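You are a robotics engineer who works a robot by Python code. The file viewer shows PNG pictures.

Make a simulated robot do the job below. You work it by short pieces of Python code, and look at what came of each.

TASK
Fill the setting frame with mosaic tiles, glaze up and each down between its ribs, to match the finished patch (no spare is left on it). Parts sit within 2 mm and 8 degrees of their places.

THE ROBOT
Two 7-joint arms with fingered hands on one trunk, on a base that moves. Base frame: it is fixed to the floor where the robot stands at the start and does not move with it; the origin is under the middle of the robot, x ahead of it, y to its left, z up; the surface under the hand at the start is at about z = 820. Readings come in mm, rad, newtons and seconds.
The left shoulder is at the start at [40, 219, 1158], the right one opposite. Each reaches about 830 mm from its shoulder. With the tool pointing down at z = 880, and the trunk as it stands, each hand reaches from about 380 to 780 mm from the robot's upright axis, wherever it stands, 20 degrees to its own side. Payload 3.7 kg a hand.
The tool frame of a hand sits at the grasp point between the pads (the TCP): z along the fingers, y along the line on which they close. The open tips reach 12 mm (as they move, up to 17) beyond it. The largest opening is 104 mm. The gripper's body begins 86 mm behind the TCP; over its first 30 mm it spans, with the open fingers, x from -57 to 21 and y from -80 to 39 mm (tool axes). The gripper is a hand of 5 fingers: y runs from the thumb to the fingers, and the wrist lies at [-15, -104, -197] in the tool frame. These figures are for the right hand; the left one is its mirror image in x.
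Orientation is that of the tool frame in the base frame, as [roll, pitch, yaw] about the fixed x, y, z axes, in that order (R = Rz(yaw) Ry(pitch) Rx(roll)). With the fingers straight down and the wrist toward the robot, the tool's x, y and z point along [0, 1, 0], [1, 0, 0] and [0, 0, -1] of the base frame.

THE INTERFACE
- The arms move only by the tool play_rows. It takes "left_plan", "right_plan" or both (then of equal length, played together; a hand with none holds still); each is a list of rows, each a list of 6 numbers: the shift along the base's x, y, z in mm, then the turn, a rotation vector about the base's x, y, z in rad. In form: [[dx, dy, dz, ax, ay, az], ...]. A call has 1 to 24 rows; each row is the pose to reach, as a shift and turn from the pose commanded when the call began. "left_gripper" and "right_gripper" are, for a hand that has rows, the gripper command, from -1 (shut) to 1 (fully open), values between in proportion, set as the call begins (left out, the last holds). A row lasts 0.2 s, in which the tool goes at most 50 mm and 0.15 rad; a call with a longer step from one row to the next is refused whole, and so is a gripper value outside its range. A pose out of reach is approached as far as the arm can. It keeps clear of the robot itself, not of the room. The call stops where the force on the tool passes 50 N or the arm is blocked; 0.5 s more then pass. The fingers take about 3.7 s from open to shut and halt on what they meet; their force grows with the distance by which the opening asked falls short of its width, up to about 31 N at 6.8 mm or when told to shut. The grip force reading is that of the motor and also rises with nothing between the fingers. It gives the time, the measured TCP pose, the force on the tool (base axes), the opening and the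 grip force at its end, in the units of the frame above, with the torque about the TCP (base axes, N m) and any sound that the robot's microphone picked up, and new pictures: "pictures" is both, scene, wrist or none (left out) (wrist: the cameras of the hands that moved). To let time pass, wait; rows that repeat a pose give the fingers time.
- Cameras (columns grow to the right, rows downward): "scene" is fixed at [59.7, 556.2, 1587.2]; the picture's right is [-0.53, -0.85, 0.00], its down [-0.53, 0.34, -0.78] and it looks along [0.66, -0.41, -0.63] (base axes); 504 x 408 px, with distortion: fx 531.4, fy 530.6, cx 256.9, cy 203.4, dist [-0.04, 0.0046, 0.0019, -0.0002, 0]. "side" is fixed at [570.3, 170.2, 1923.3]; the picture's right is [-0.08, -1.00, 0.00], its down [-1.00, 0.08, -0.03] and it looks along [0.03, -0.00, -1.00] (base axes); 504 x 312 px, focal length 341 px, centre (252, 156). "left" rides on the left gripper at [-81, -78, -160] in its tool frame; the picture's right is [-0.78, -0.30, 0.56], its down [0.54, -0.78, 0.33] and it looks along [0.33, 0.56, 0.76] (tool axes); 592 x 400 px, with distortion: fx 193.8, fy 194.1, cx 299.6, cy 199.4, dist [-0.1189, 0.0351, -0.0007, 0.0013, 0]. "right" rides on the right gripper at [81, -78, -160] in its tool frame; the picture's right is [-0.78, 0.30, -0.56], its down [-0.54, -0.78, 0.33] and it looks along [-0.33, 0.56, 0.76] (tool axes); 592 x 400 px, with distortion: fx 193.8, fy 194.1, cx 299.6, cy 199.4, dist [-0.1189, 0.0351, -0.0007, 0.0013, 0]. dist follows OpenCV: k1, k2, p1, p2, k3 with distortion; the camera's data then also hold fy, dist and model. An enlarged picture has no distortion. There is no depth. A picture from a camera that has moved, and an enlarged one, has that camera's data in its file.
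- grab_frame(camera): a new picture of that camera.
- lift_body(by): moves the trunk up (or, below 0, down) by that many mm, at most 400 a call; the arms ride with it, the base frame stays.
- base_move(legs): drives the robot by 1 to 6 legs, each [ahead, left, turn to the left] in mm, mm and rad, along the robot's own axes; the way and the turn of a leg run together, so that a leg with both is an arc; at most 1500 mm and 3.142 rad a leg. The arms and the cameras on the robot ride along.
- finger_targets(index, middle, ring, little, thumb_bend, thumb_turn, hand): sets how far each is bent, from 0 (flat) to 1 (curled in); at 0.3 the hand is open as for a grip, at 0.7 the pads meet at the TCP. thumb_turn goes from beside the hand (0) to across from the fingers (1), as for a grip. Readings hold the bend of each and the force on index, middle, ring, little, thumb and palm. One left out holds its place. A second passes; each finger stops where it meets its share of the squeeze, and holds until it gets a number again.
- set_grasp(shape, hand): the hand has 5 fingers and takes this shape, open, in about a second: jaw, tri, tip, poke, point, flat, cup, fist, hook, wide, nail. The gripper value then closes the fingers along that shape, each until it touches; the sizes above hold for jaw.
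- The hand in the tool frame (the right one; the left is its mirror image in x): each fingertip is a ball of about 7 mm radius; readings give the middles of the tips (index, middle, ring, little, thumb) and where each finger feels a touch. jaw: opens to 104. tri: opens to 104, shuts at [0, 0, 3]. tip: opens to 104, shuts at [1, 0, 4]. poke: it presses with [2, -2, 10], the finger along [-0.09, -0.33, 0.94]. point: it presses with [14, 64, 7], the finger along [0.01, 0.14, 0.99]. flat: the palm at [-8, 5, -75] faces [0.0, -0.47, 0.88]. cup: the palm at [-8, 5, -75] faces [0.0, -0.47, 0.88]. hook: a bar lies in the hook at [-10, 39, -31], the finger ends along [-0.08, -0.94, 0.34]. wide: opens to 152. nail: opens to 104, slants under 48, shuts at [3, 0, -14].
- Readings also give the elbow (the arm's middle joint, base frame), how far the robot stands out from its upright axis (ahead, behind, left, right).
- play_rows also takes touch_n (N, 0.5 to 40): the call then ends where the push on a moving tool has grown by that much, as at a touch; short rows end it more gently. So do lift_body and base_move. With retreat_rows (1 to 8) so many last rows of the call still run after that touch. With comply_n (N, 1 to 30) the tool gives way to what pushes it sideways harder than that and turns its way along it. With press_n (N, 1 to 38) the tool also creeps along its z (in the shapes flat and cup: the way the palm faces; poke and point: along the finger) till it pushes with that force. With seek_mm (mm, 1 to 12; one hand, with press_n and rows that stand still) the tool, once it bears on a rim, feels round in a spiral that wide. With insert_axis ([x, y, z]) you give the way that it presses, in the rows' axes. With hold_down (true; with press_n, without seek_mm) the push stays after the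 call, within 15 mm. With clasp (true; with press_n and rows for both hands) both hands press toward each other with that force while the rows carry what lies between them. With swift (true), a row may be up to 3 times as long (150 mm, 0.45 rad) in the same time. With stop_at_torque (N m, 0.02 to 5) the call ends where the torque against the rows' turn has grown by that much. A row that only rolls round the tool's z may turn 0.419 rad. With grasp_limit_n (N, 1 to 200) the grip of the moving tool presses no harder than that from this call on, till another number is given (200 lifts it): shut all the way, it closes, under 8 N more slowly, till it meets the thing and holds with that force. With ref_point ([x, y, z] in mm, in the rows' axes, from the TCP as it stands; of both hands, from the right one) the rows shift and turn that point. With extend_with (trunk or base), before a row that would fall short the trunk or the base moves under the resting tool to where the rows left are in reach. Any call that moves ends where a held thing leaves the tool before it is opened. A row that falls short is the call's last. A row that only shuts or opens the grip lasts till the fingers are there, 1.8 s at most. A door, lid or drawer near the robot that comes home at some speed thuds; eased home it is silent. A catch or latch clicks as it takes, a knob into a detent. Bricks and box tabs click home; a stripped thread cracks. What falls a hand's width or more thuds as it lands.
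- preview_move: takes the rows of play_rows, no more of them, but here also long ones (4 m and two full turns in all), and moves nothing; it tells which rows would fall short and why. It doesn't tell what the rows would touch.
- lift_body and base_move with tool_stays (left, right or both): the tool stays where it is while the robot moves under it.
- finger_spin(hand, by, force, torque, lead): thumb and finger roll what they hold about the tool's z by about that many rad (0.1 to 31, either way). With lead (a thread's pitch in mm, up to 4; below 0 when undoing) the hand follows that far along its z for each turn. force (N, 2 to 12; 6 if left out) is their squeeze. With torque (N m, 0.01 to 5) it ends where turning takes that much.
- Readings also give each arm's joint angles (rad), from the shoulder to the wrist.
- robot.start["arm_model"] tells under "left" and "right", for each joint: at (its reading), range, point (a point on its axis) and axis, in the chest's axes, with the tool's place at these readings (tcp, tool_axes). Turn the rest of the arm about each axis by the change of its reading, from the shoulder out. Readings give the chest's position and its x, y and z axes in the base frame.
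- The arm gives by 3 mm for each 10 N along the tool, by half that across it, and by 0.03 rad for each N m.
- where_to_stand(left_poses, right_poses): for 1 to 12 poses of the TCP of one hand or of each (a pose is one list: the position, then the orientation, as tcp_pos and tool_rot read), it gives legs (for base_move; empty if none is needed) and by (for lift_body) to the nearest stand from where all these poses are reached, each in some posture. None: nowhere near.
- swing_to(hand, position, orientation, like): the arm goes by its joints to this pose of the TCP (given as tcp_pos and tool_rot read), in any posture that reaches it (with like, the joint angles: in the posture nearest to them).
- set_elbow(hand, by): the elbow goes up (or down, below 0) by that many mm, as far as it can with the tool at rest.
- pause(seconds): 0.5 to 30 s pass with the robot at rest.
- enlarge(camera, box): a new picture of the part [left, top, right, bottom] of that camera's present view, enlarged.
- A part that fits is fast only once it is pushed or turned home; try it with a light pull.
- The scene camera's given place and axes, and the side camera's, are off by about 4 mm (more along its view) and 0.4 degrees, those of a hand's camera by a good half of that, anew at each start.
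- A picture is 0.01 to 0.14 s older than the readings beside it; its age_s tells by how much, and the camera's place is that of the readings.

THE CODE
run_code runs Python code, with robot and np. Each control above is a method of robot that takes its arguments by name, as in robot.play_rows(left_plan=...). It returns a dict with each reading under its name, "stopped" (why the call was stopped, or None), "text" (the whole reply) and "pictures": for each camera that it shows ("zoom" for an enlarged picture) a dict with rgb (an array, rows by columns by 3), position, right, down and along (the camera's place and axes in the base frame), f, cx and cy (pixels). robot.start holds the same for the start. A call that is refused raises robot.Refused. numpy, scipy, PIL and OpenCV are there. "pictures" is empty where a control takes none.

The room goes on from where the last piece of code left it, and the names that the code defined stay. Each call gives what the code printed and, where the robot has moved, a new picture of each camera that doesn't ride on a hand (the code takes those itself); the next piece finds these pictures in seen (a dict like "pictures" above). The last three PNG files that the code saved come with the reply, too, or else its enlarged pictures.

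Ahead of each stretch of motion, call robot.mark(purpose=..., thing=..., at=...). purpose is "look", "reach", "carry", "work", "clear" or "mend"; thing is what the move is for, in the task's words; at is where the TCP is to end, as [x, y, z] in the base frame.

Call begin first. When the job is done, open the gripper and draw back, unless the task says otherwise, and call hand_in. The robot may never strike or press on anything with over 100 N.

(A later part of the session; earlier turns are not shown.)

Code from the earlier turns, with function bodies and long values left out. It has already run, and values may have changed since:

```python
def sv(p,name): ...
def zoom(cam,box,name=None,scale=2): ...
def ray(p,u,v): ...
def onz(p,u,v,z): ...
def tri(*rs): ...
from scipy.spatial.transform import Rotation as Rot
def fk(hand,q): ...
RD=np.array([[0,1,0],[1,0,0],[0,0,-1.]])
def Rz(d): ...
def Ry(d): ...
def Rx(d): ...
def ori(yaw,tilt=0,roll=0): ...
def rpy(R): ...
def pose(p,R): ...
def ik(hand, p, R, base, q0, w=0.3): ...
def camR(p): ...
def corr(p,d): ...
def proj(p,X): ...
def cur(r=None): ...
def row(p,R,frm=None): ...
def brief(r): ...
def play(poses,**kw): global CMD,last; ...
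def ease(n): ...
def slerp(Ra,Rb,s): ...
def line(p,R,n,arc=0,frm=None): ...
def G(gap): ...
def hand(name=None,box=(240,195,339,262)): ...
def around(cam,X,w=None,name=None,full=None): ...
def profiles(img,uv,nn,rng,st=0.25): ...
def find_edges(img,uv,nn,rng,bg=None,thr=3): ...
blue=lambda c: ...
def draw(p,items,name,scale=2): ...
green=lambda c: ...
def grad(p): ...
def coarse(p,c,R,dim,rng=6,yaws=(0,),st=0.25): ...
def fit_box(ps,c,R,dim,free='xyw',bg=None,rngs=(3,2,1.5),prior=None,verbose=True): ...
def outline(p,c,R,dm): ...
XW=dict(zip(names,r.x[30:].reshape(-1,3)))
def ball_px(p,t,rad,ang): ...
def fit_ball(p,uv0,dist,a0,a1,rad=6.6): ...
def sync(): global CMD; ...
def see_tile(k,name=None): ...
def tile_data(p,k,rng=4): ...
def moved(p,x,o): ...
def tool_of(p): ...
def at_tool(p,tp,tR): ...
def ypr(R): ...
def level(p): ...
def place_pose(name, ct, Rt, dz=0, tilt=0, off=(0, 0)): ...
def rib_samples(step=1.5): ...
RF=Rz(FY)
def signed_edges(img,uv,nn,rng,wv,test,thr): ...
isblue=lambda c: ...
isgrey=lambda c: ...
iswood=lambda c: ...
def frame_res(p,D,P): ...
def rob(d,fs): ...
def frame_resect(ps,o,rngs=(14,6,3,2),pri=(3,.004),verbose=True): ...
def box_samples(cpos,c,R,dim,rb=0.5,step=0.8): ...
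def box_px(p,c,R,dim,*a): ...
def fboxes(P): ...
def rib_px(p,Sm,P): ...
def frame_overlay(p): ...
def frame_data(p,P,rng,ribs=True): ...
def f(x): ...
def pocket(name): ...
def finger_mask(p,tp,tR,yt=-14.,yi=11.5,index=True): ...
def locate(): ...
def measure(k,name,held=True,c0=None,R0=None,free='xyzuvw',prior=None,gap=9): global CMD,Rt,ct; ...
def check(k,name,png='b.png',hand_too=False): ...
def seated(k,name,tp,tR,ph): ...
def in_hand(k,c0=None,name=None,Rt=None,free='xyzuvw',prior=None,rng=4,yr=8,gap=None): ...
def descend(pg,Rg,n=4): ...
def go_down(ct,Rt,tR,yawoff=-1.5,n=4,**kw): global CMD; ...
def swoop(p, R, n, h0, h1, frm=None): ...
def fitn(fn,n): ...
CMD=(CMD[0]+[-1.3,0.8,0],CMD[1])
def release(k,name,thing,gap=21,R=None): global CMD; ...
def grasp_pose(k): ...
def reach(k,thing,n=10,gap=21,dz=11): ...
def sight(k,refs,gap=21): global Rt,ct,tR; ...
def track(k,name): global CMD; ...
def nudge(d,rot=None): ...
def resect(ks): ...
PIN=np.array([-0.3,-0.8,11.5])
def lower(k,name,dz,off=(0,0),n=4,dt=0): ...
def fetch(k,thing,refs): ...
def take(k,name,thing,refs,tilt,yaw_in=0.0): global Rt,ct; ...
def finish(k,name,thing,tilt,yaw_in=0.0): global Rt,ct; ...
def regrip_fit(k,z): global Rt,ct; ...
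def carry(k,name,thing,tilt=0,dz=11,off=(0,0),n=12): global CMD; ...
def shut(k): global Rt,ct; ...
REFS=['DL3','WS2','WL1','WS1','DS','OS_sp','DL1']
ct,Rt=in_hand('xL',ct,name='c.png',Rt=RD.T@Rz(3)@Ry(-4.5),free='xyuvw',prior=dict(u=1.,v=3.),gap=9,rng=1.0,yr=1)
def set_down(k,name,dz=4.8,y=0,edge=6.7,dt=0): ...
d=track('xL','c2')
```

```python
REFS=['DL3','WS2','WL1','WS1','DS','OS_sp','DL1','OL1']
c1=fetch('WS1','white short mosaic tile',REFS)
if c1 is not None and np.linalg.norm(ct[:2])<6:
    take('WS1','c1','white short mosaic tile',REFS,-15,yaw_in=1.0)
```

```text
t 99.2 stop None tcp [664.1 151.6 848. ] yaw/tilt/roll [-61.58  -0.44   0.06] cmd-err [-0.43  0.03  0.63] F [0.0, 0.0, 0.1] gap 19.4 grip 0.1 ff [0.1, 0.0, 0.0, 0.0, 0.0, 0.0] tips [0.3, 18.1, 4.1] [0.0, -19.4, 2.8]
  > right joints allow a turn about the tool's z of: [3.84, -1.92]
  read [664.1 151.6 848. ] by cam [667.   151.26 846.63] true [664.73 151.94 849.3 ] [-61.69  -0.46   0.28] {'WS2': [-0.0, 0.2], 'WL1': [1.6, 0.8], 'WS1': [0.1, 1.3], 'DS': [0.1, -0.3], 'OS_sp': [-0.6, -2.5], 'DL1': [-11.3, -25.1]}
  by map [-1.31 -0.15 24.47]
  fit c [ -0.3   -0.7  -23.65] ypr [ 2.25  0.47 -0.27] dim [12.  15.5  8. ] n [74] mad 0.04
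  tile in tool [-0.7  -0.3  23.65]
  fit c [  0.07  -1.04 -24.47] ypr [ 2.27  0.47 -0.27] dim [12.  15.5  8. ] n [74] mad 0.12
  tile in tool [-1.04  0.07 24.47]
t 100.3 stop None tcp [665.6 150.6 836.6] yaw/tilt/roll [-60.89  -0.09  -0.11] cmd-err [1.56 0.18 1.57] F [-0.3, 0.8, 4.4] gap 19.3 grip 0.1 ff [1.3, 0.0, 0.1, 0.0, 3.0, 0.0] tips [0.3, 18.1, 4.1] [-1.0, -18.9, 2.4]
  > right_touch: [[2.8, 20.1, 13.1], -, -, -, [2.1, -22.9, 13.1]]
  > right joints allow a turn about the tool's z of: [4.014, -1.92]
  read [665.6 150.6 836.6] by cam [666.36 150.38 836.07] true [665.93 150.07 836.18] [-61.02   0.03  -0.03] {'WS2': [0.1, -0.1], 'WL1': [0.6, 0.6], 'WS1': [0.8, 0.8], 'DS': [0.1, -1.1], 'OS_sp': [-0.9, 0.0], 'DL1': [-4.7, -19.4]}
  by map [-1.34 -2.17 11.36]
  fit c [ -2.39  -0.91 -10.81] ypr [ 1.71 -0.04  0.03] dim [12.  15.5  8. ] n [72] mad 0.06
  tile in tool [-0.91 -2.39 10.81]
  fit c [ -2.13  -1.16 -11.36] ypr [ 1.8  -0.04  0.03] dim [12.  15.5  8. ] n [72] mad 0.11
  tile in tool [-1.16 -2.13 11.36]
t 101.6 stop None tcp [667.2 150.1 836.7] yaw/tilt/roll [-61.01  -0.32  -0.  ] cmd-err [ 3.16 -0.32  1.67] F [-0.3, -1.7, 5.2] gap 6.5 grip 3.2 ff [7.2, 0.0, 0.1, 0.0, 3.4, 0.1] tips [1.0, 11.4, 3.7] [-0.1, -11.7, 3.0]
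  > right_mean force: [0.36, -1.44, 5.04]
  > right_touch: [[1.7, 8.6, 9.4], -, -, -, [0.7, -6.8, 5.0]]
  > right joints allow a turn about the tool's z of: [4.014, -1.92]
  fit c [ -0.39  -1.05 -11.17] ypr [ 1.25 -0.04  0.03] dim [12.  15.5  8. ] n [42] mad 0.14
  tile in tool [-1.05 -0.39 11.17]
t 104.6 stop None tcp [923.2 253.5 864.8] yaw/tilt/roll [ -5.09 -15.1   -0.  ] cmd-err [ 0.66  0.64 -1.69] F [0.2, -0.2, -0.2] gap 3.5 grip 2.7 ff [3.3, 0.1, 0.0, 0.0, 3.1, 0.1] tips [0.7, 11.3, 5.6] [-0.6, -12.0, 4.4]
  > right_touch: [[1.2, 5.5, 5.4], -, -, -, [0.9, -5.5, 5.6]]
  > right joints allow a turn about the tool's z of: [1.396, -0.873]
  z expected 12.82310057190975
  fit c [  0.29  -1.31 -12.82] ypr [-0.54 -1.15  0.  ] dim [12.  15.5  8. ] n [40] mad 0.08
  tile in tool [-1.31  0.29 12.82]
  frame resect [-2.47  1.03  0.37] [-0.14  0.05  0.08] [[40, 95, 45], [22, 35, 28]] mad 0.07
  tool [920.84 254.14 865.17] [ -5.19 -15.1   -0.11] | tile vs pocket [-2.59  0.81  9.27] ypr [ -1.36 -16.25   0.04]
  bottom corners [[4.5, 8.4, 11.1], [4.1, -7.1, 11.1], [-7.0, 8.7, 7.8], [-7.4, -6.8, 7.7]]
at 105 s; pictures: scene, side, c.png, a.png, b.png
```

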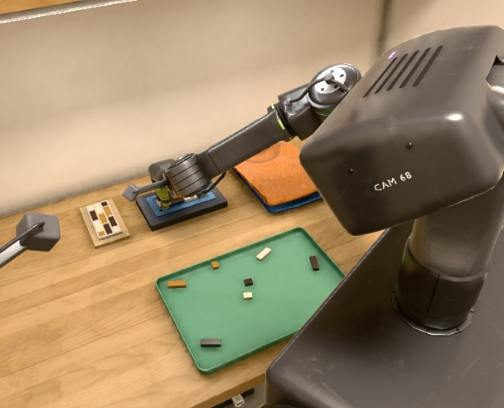

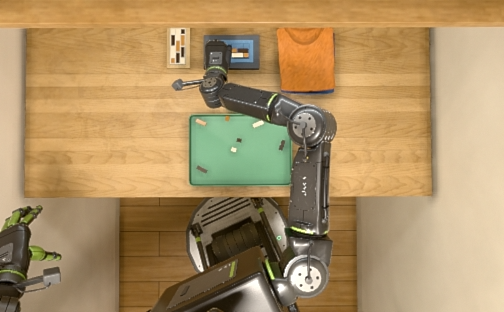

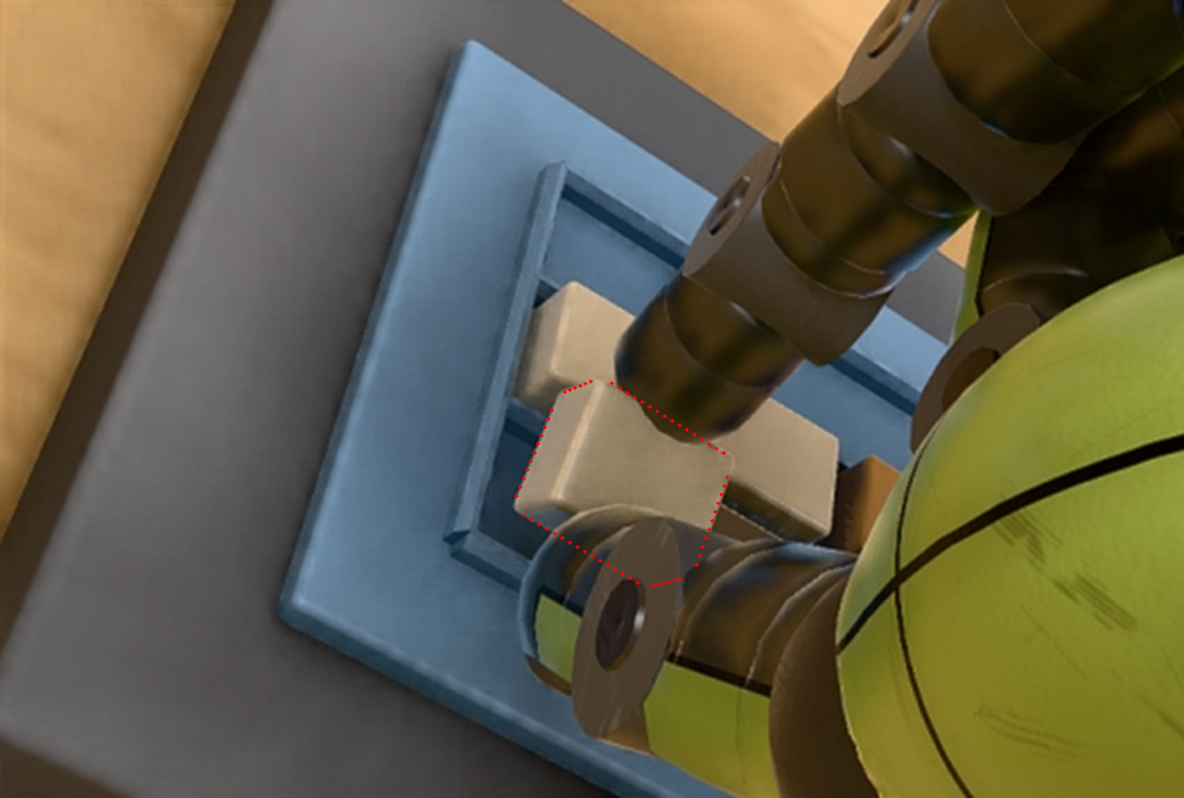

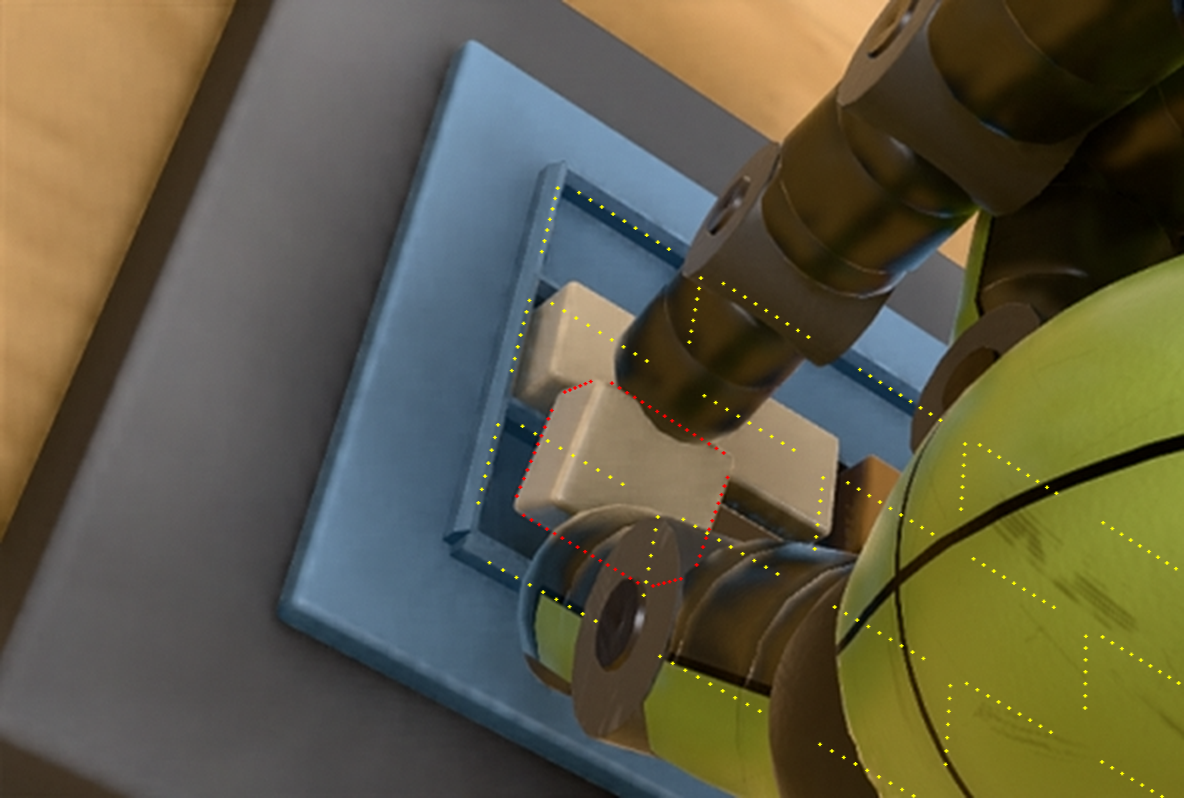

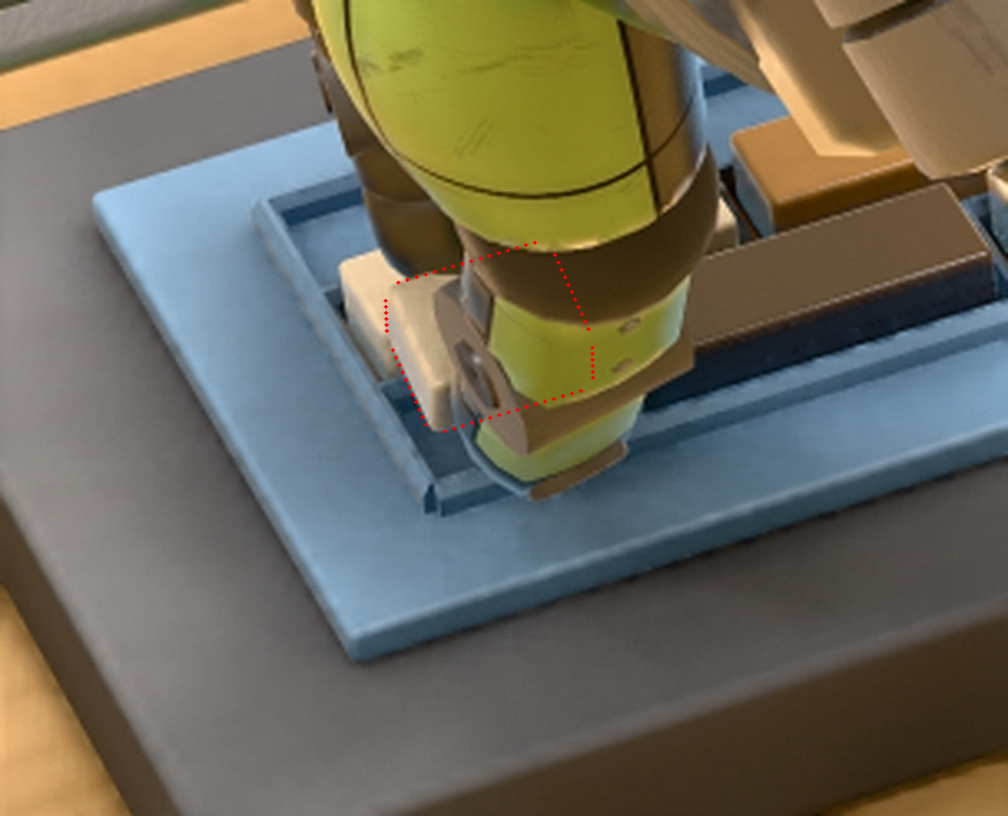

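```python
in_hand('xS',ct,Rt=Rt,prior=dict(z=3,u=.7,v=1.),gap=9,rng=1,yr=2)
regrip_fit('WS1',12.2)
d=set_down('xS','c1',dz=4.7); print(d)
if abs(d[1])<0.6 and abs(d[0])<0.55 and d[2]<5.7:
    release('WS1','c1','white short mosaic tile',R=ori(-10,-8))
```

```text
fit c [ -0.44  -0.65 -11.23] ypr [-0.68 -1.32  0.09] dim [12.  15.5  8. ] n [41] mad 0.08
  tile in tool [-0.65 -0.44 11.23]
  fit c [  0.    -1.05 -12.2 ] ypr [-0.58 -1.19  0.02] dim [12.  15.5  8. ] n [41] mad 0.09
  tile in tool [-1.05  0.   12.2 ]
  aim x -2.0626438558757307
  move [ 0.93 -1.14 -5.1 ]
t 105.9 stop None tcp [922.3 252.1 859.4] yaw/tilt/roll [ -3.74 -15.1   -0.12] cmd-err [ 0.61 -0.83 -0.67] F [0.0, 0.1, 0.3] gap 3.5 grip 3.2 ff [3.6, 0.1, 0.0, 0.0, 2.7, 0.1] tips [0.7, 11.3, 5.6] [0.3, -11.8, 4.6]
  > right_touch: [[1.2, 6.0, 5.8], -, -, -, [1.3, -6.9, 5.9]]
  > right joints allow a turn about the tool's z of: [1.396, -0.873]
  frame resect [-2.75  0.95 -0.45] [-0.07 -0.05 -0.05] [[38, 95, 41], [20, 32, 21]] mad 0.06
  tool [921.38 252.43 859.3 ] [ -3.92 -15.04  -0.14] | tile vs pocket [-2.35 -0.53  3.93] ypr [ -0.13 -16.23   0.04]
  bottom corners [[4.5, 7.2, 5.8], [4.5, -8.3, 5.8], [-7.0, 7.2, 2.4], [-7.0, -8.3, 2.4]]
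[-0.29 -0.53  3.93]
t 108.0 stop None tcp [922.6 253.  879.1] yaw/tilt/roll [-8.24 -9.55 -0.  ] cmd-err [ 1.22  0.57 -0.2 ] F [0.7, -0.1, 0.4] gap 23.1 grip 0.1 ff [0.0, 0.0, 0.0, 0.0, 0.0, 0.0] tips [0.4, 17.7, 4.3] [-0.3, -19.2, 3.4]
  > right joints allow a turn about the tool's z of: [1.222, -0.698]
  frame resect [-2.12  1.36  0.8 ] [ 0.05 -0.02  0.04] [[37, 101, 54], [27, 32, 49]] mad 0.13
  lift err [-1.05  1.11  1.35]
  seated? c1 [-0.1  -0.13  0.19] ypr [-1.47  0.08 -0.79]
at 108 s; pictures: scene, side, b.png, c.png, a.png
```

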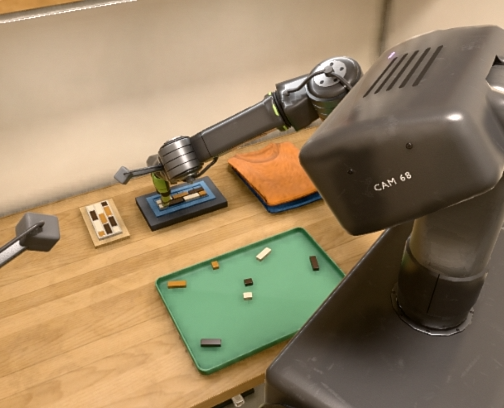

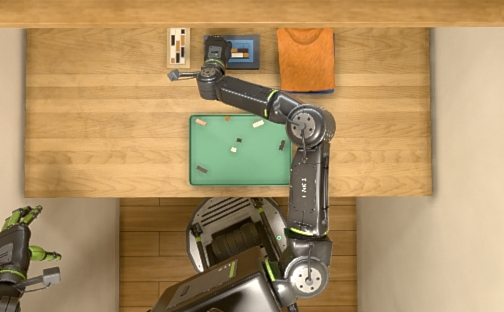

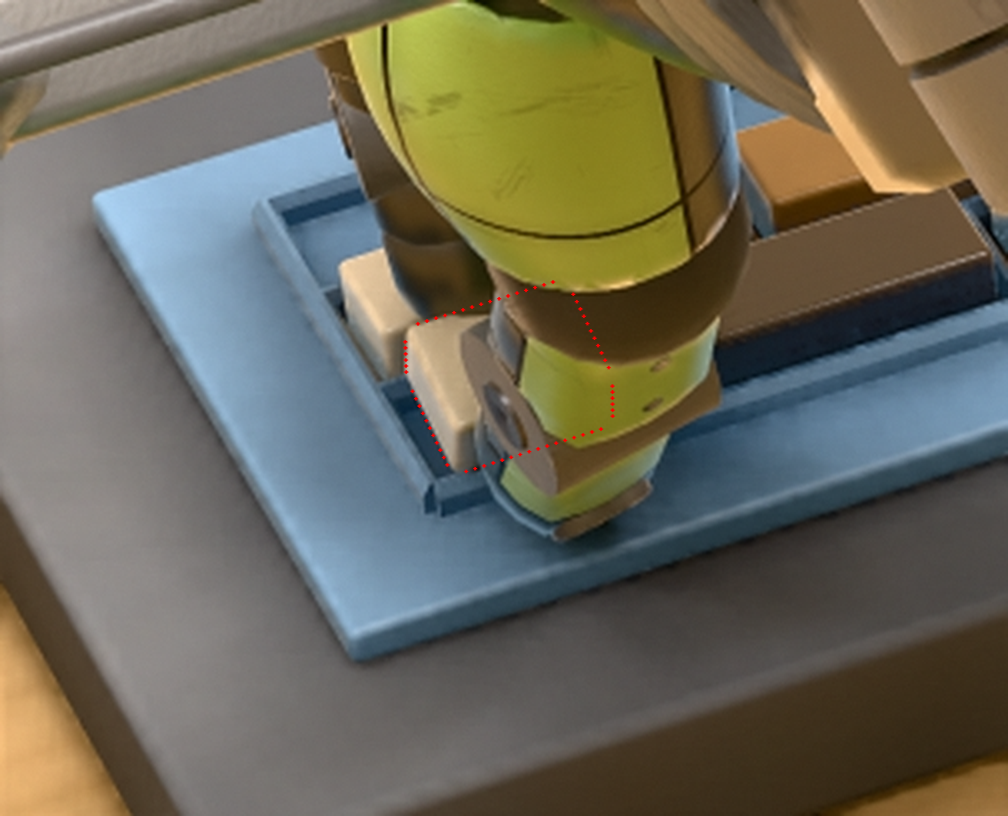

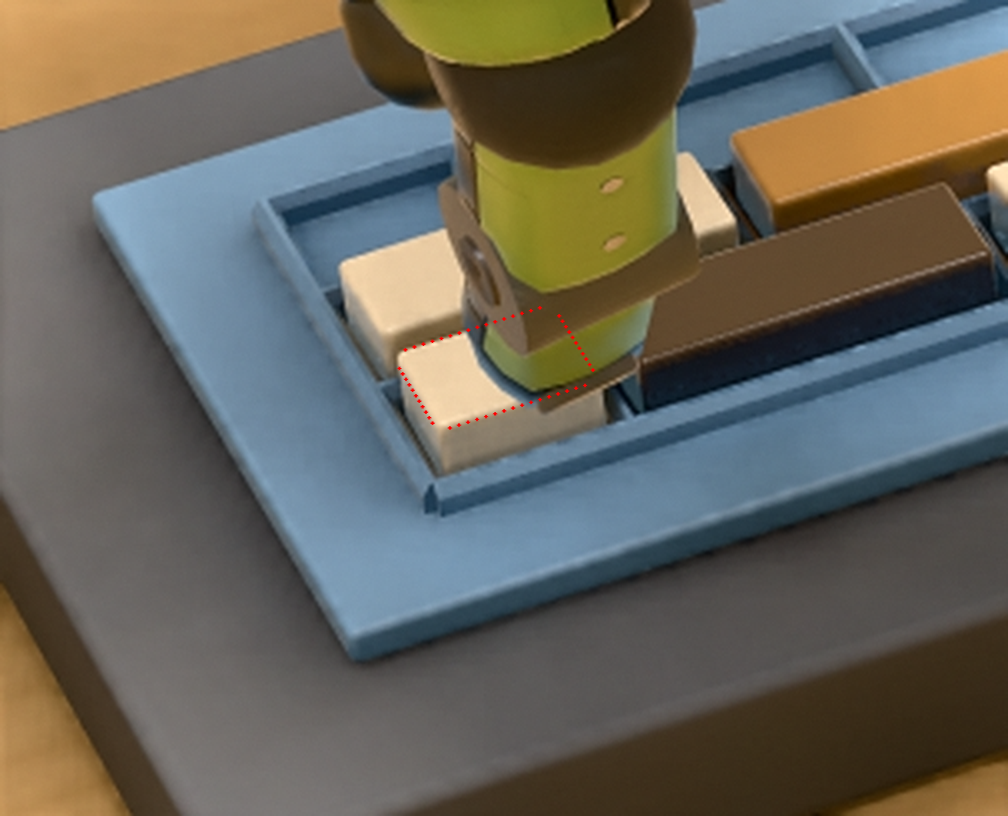

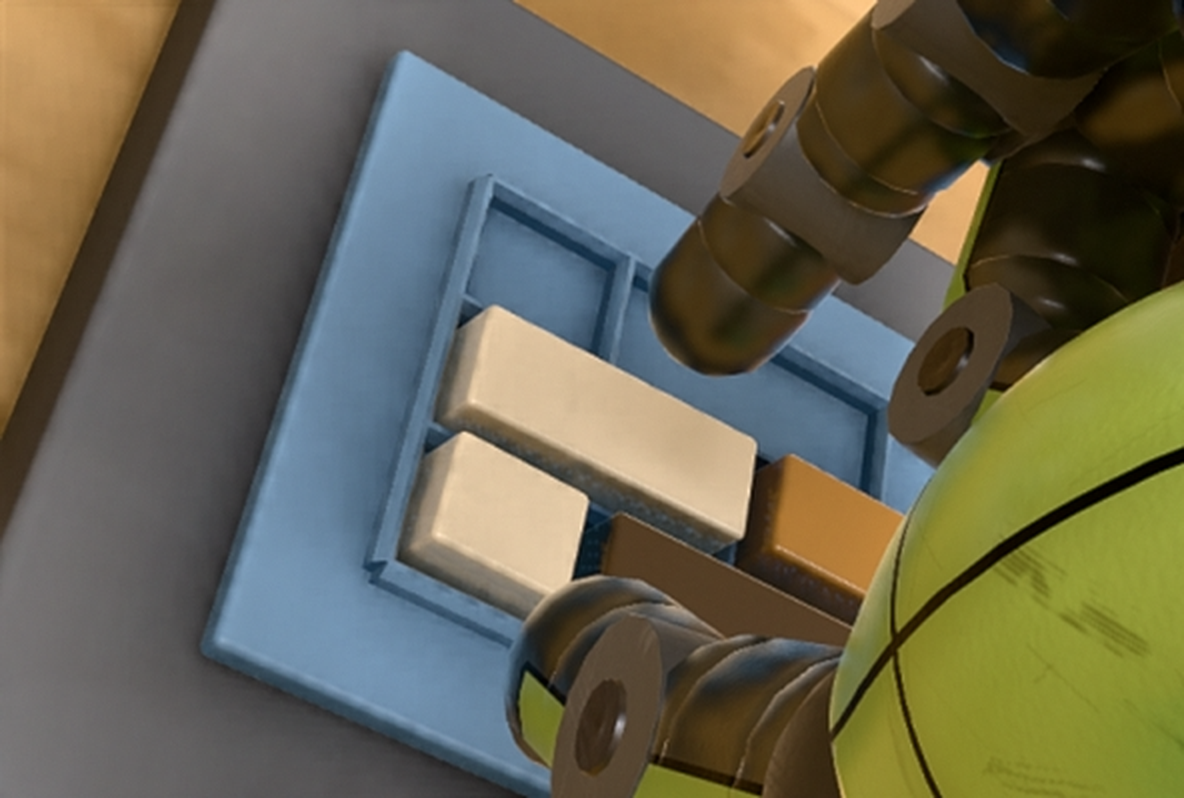

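```python
REFS=['DL3','WS2','WL1','DS','OS_sp','OL1']
ct=PIN.copy();Rt=RD.T.copy()
rows=[row(*place_pose(n_,ct,Rt,dz,15,(2,0)),CMD) for n_ in ('a1','a2','a3','a4') for dz in (25,4)]
pg,Rg=grasp_pose('DL3')
pv=robot.preview_move(right_plan=[row(pg,Rg,CMD)]+rows); print(pv['text'])
if 'every row' in pv['text']:
    c1=fetch('DL3','dark long mosaic tile',REFS)
    if c1 is not None and np.linalg.norm(ct[:2])<6 and abs(c1[2]-ct[2]-0.8)<1.2:
        take('DL3','a3','dark long mosaic tile',REFS,15,yaw_in=1.0)
```

```text
every row is in reach
right fingertips at the last pose, as now bent (base frame): [[975.0, 151.0, 848.0], [966.0, 143.0, 903.0], [964.0, 127.0, 913.0], [964.0, 116.0, 919.0], [940.0, 154.0, 859.0]]
t 111.0 stop None tcp [572.6 327.2 846. ] yaw/tilt/roll [-33.33  -0.55  -0.17] cmd-err [ 2.26  0.5  -1.42] F [-0.7, 0.8, 0.6] gap 23.1 grip 0.0 ff [0.0, 0.0, 0.1, 0.1, 0.0, 0.1] tips [0.4, 17.7, 4.3] [-0.3, -19.2, 3.4]
  > right joints allow a turn about the tool's z of: [3.84, -2.094]
  read [572.6 327.2 846. ] by cam [574.11 325.62 846.5 ] true [572.98 325.45 847.42] [-33.48  -0.58  -0.22] {'DL3': [-0.0, 0.3], 'WS2': [-18.2, 5.8], 'WL1': [0.3, -0.1], 'DS': [-12.0, -5.0], 'OS_sp': [-0.0, -0.8], 'OL1': [0.4, 0.4]}
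  by map [-1.18 -3.29 22.52]
  fit c [ -3.21  -1.34 -22.75] ypr [1.79 0.57 0.24] dim [12.  34.5  8. ] n [110] mad 0.12
  tile in tool [-1.34 -3.21 22.75]
  fit c [ -3.31  -1.26 -22.52] ypr [1.77 0.57 0.24] dim [12.  34.5  8. ] n [111] mad 0.13
  tile in tool [-1.26 -3.31 22.52]
t 112.1 stop None tcp [569.9 326.3 836.1] yaw/tilt/roll [-32.82  -0.55   0.17] cmd-err [-0.17 -1.32  1.15] F [-0.5, -0.3, 4.4] gap 23.2 grip 3.2 ff [1.7, 0.0, 0.1, 0.0, 2.4, 0.0] tips [0.4, 17.7, 4.3] [-0.3, -19.2, 3.4]
  > right_touch: [[2.9, 19.4, 12.2], -, -, -, [2.6, -21.9, 12.1]]
  > right joints allow a turn about the tool's z of: [3.84, -2.094]
  read [569.9 326.3 836.1] by cam [570.2  325.35 836.98] true [569.51 325.96 836.25] [-32.86  -0.57   0.26] {'DL3': [0.2, 0.4], 'WS2': [0.9, -4.0], 'WL1': [0.4, 0.3], 'DS': [-3.5, -15.2], 'OS_sp': [-0.3, -0.1], 'OL1': [-0.3, 0.5]}
  by map [ 0.18  0.   11.38]
  fit c [  0.1    0.03 -11.61] ypr [ 1.05  0.58 -0.25] dim [12.  34.5  8. ] n [128] mad 0.18
  tile in tool [ 0.03  0.1  11.61]
  fit c [ -0.01   0.14 -11.38] ypr [ 1.04  0.57 -0.25] dim [12.  34.5  8. ] n [129] mad 0.19
  tile in tool [ 0.14 -0.01 11.38]
t 112.6 stop None tcp [569.6 326.4 835. ] yaw/tilt/roll [-32.82  -0.55   0.17] cmd-err [-0.47 -1.22  0.05] F [0.6, -0.1, 2.1] gap 21.7 grip 2.8 ff [0.8, 0.1, 0.0, 0.0, 1.3, 0.0] tips [0.8, 14.0, 3.1] [0.0, -15.5, 1.8]
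  > right_mean force: [-0.18, 0.48, 2.44]
  > right_touch: [[3.1, 15.1, 11.7], -, -, -, [3.1, -18.3, 10.9]]
  > right joints allow a turn about the tool's z of: [3.84, -2.094]
  fit c [  0.11  -0.11 -11.38] ypr [ 1.12  0.58 -0.25] dim [12.  34.5  8. ] n [89] mad 0.2
  tile in tool [-0.11  0.11 11.38]
at 113 s; pictures: scene, side, b.png, a.png, c.png
```

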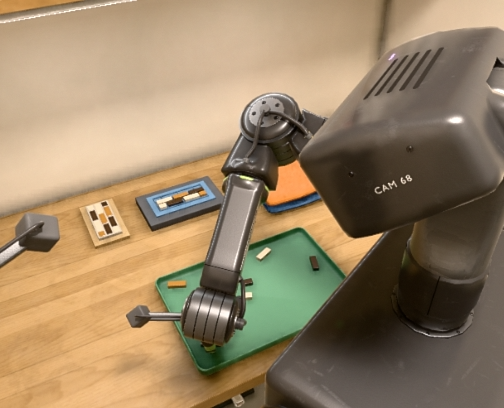

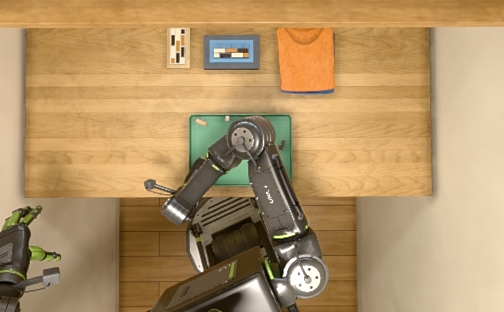

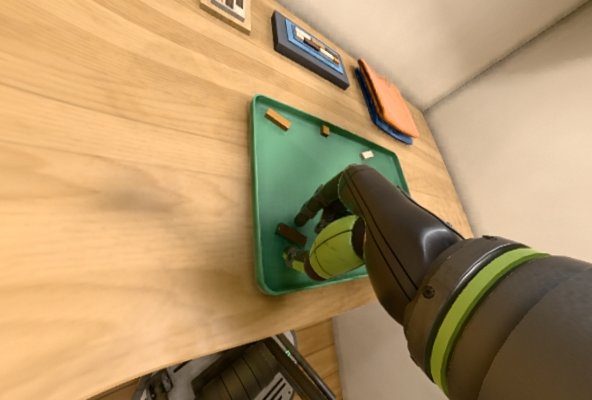

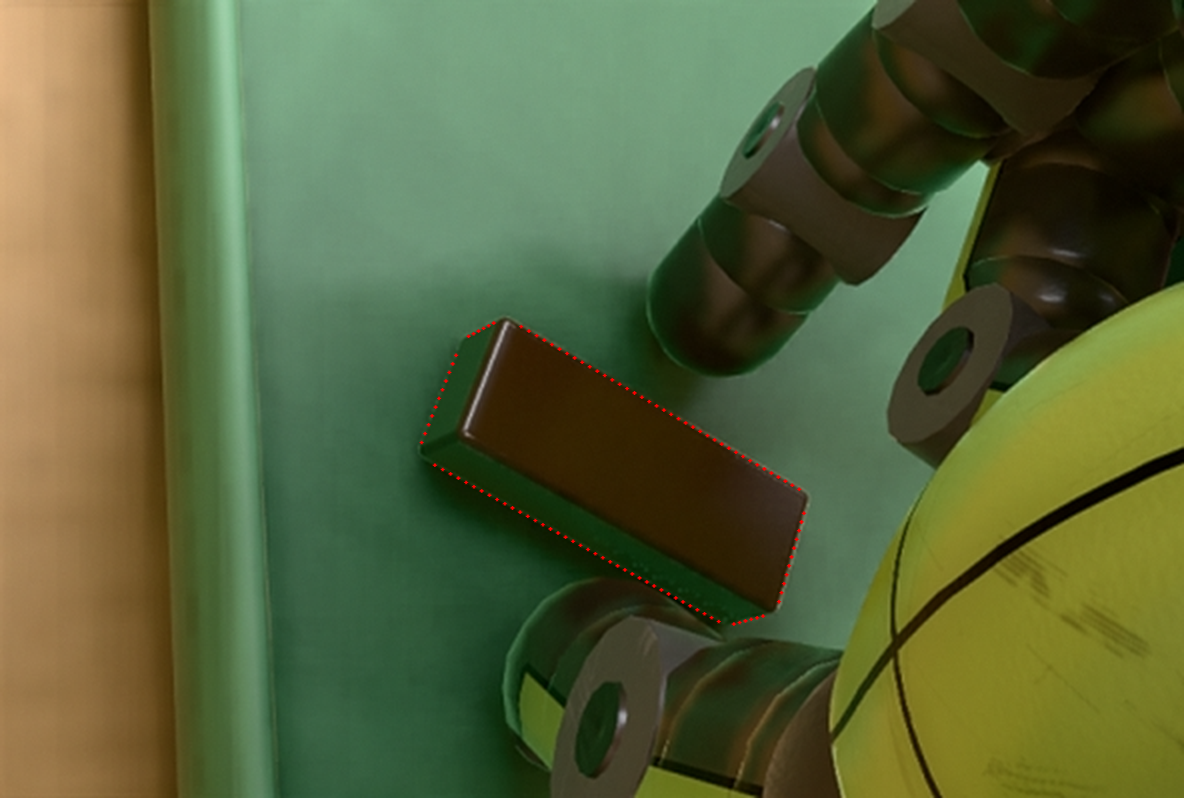

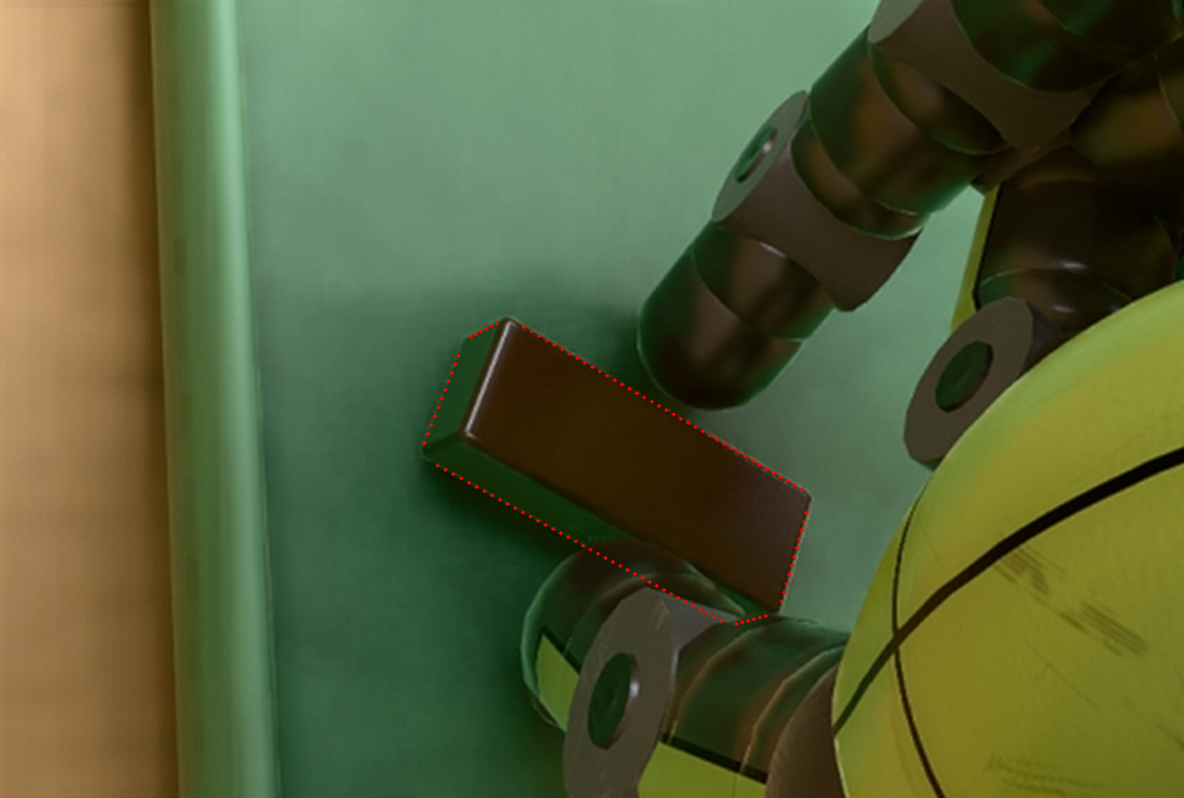

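```python
hand('a.png');
```

```text
at 113 s; pictures: a.png
```

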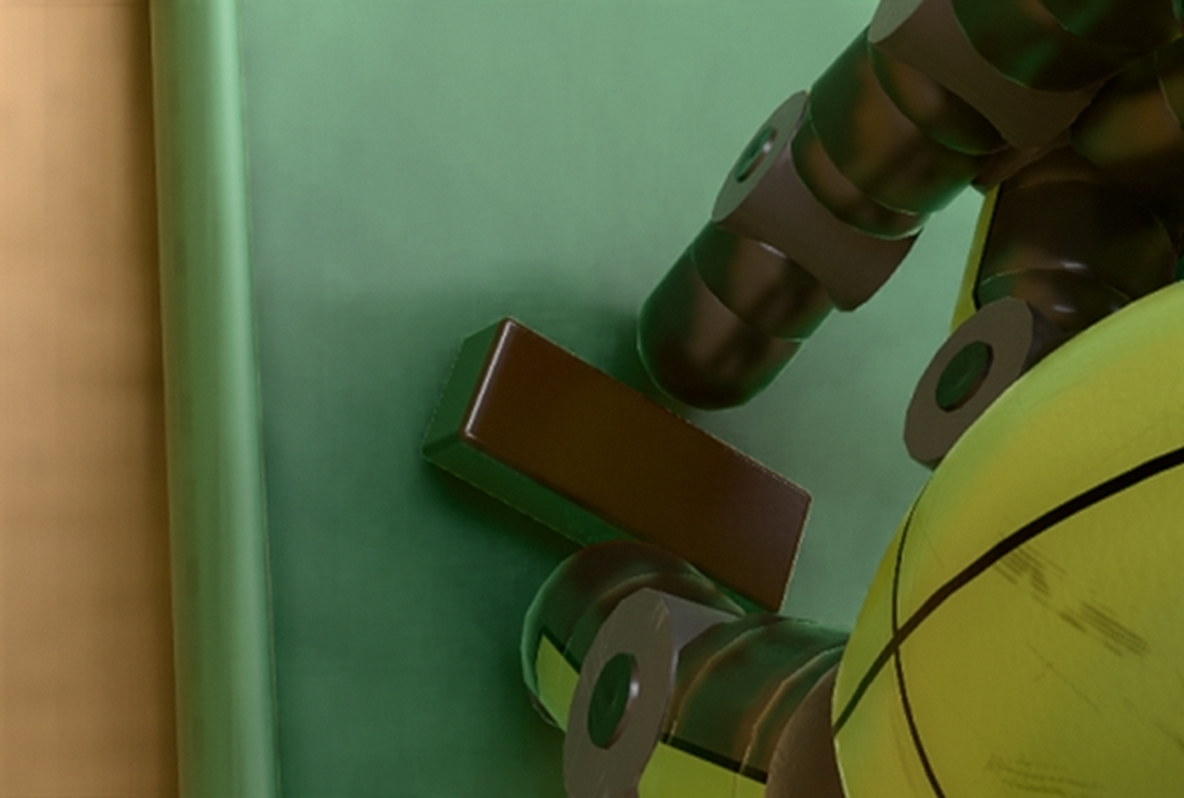

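```python
p0,Ra=CMD
r=play([(p0+[0,0,0.3],Ra)]*3,right_gripper=-1,grasp_limit_n=3)
tp,tR_=resect(['WL1','OS_sp','OL1']); z=(tR_.T@(XW['DL3']-[0,0,4]-tp))[2]+1.15; print(z)
ct,Rt=in_hand('xL',[0,-0.5,z],name='a.png',Rt=Rt,free='xyw',gap=9,rng=2.5,yr=5)
```

```text
t 113.4 stop None tcp [569.7 326.3 835. ] yaw/tilt/roll [-32.82  -0.55   0.11] cmd-err [-0.37 -1.32 -0.25] F [-0.3, 0.3, 1.5] gap 20.7 grip 3.4 ff [1.0, 0.0, 0.0, 0.0, 0.8, 0.0] tips [1.3, 13.3, 2.6] [0.0, -15.5, 1.8]
  > right_mean force: [-0.08, -0.1, 2.13]
  > right_touch: [[3.4, 15.1, 11.7], -, -, -, [3.3, -18.5, 10.7]]
  > right joints allow a turn about the tool's z of: [3.84, -2.094]
  read [569.7 326.3 835. ] by cam [570.78 325.52 835.04] true [569.68 325.41 835.59] [-32.88  -0.53   0.26] {'WL1': [0.6, 0.1], 'OS_sp': [-0.3, -0.6], 'OL1': [-0.1, 0.5]}
10.717334018920107
  fit c [ -0.55   0.25 -10.72] ypr [ 1.07  0.58 -0.25] dim [12.  34.5  8. ] n [88] mad 0.14
  tile in tool [ 0.25 -0.55 10.72]
at 113 s; pictures: scene, side, b.png, a.png
```

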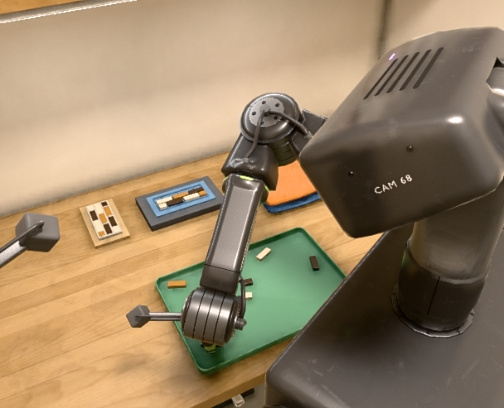

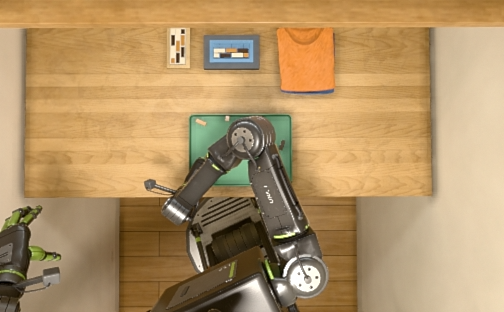

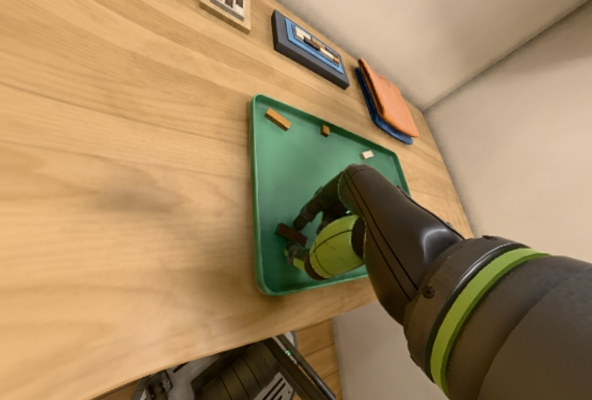

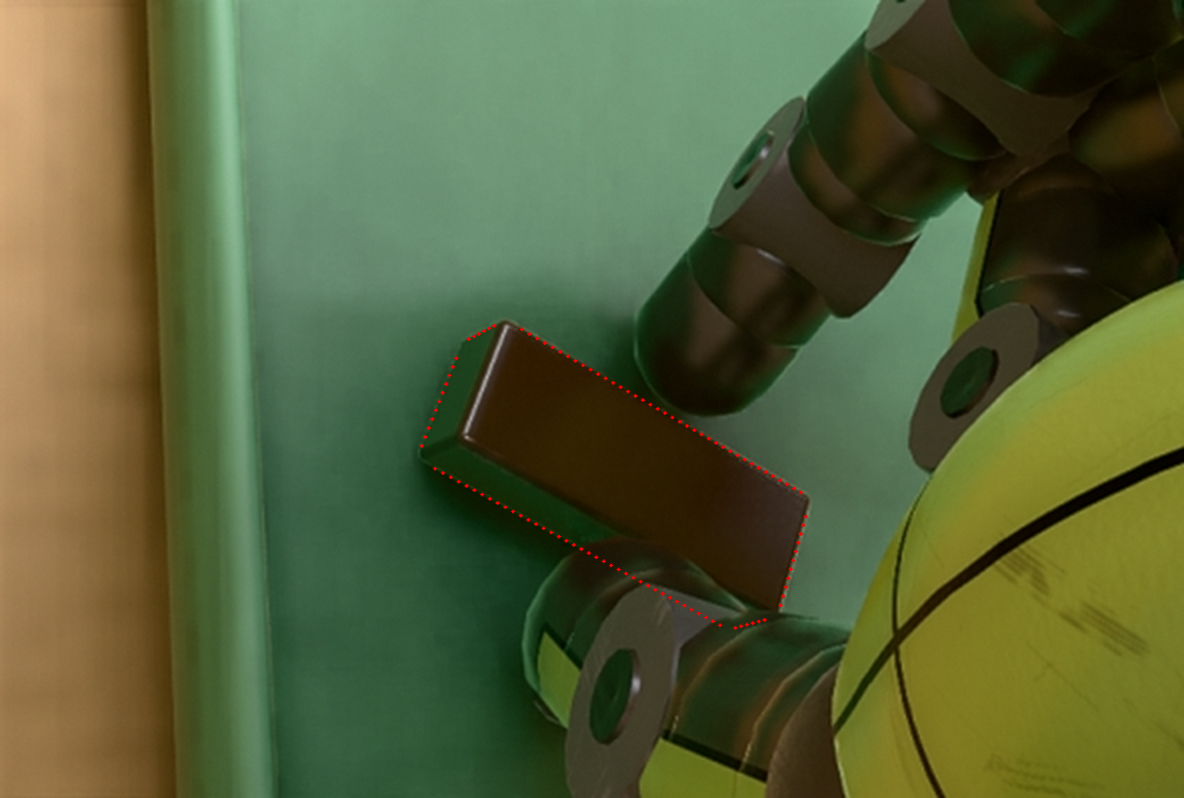

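```python
p0,Ra=CMD
r=play([(p0+[0,0,1.3],Ra)]*4,right_gripper=-1,grasp_limit_n=3)
tp,tR_=resect(['WL1','OS_sp','OL1']); z=(tR_.T@(XW['DL3']-[0,0,4]-tp))[2]+1.15; print(z)
ct,Rt=in_hand('xL',[0,-0.5,z],name='a.png',Rt=Rt,free='xyw',gap=9,rng=2.5,yr=5)
```

```text
t 114.2 stop stopped in row 3 (right hand): the held thing left the tool; the commanded pose is now the measured one tcp [570.2 325.2 835.8] yaw/tilt/roll [-32.82  -0.55   0.11] cmd-err [0. 0. 0.] F [-0.9, -0.6, 0.3] gap 13.8 grip 0.0 ff [0.1, 0.1, 0.1, 0.1, 0.1, 0.0] tips [0.4, 12.9, 3.6] [-0.9, -14.1, 1.6]
  > right_mean force: [0.52, -0.33, 0.37]
  > right joints allow a turn about the tool's z of: [3.84, -2.094]
  > stopped in row 3 (right hand): the held thing left the tool; the commanded pose is now the measured one
  read [570.2 325.2 835.8] by cam [570.25 326.28 837.87] true [569.41 326.32 837.15] [-32.93  -0.45   0.17] {'WL1': [0.4, -0.3], 'OS_sp': [-0.3, -0.3], 'OL1': [-0.1, 0.6]}
12.28431412935191
  fit c [  0.09  -0.15 -12.28] ypr [ 1.09  0.58 -0.25] dim [12.  34.5  8. ] n [88] mad 0.16
  tile in tool [-0.15  0.09 12.28]
at 114 s; pictures: scene, side, b.png, a.png
```

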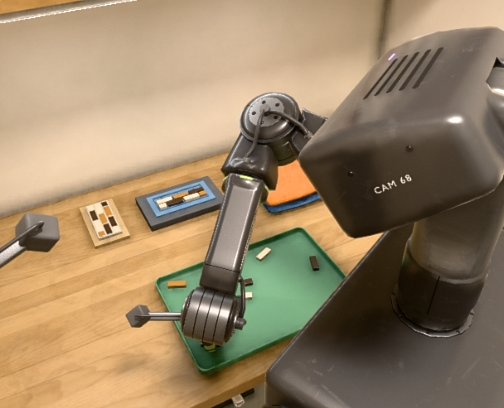

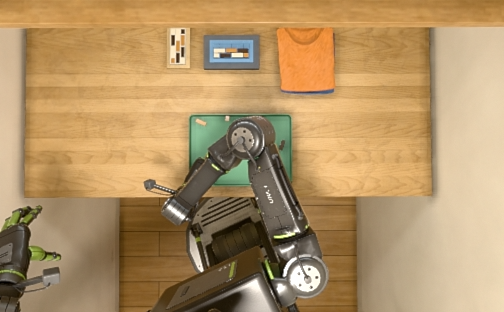

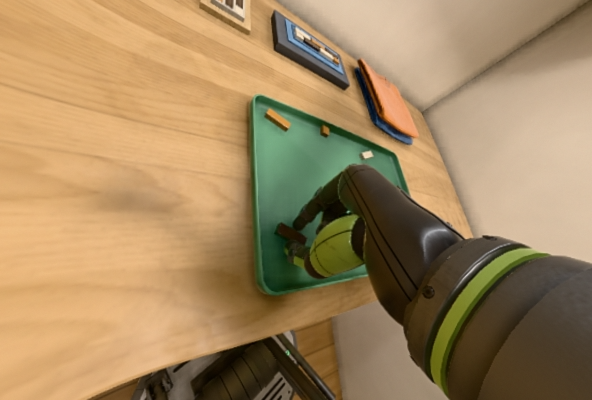

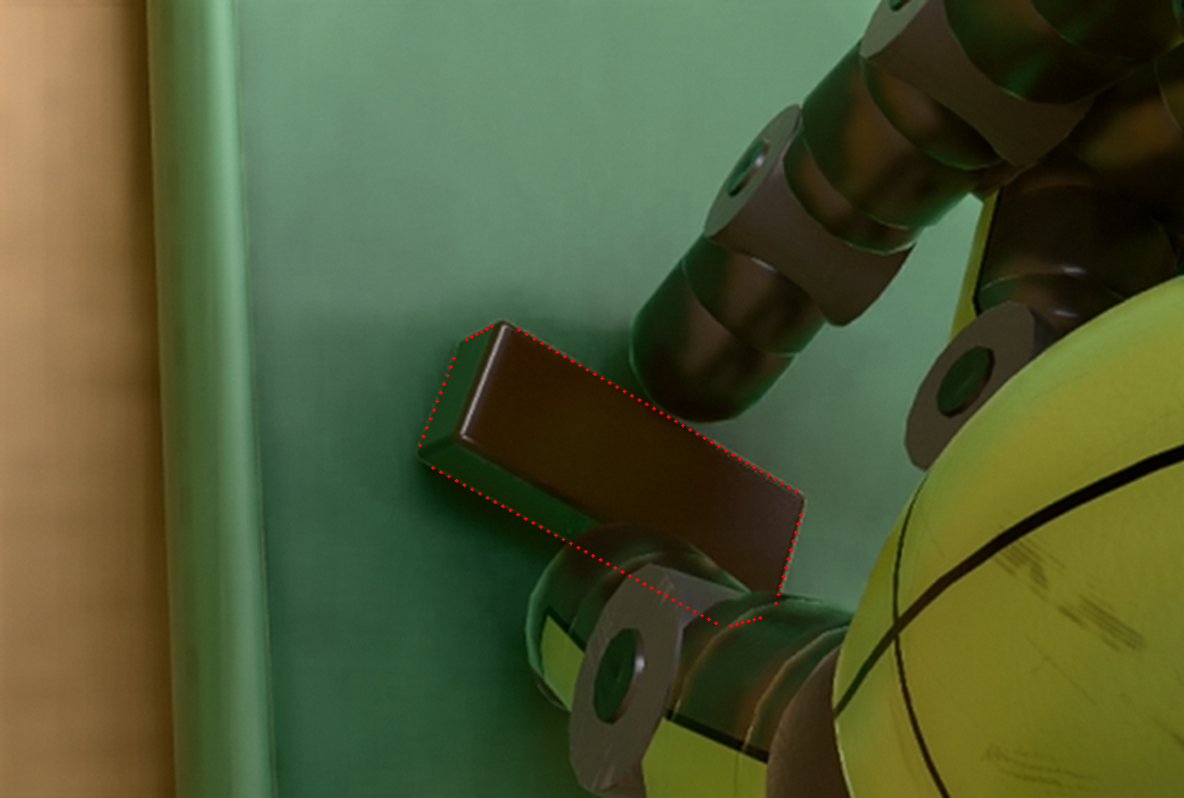

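```python
robot.mark(purpose='mend',thing='dark long mosaic tile',at=[569.5,326.3,836.6])
p0,Ra=CMD
r=play([(p0,Ra)],right_gripper=G(19))
c1=sight('DL3',['DL3','WL1','OS_sp','OL1'],gap=19)
```

```text
t 114.8 stop None tcp [570.4 325.2 835.8] yaw/tilt/roll [-32.82  -0.55   0.11] cmd-err [0.2 0.  0. ] F [-0.4, -0.1, 0.1] gap 20.1 grip 0.1 ff [0.1, 0.1, 0.1, 0.0, 0.0, 0.0] tips [-0.4, 16.6, 4.0] [1.2, -17.4, 2.8]
  > right_mean force: [0.01, -0.09, 0.37]
  > right joints allow a turn about the tool's z of: [3.84, -2.094]
  read [570.4 325.2 835.8] by cam [570.46 326.27 837.88] true [570.17 325.86 836.95] [-32.97  -0.43   0.14] {'DL3': [0.2, -0.4], 'WL1': [0.6, 0.3], 'OS_sp': [0.0, -0.5], 'OL1': [-0.9, 0.9]}
  by map [-0.07 -0.58 12.08]
  fit c [ -0.79  -0.09 -11.98] ypr [ 1.17  0.43 -0.14] dim [12.  34.5  8. ] n [121] mad 0.17
  tile in tool [-0.09 -0.79 11.98]
  fit c [ -0.74  -0.14 -12.08] ypr [ 1.17  0.43 -0.14] dim [12.  34.5  8. ] n [122] mad 0.18
  tile in tool [-0.14 -0.74 12.08]
at 115 s; pictures: scene, side, b.png, a.png
```

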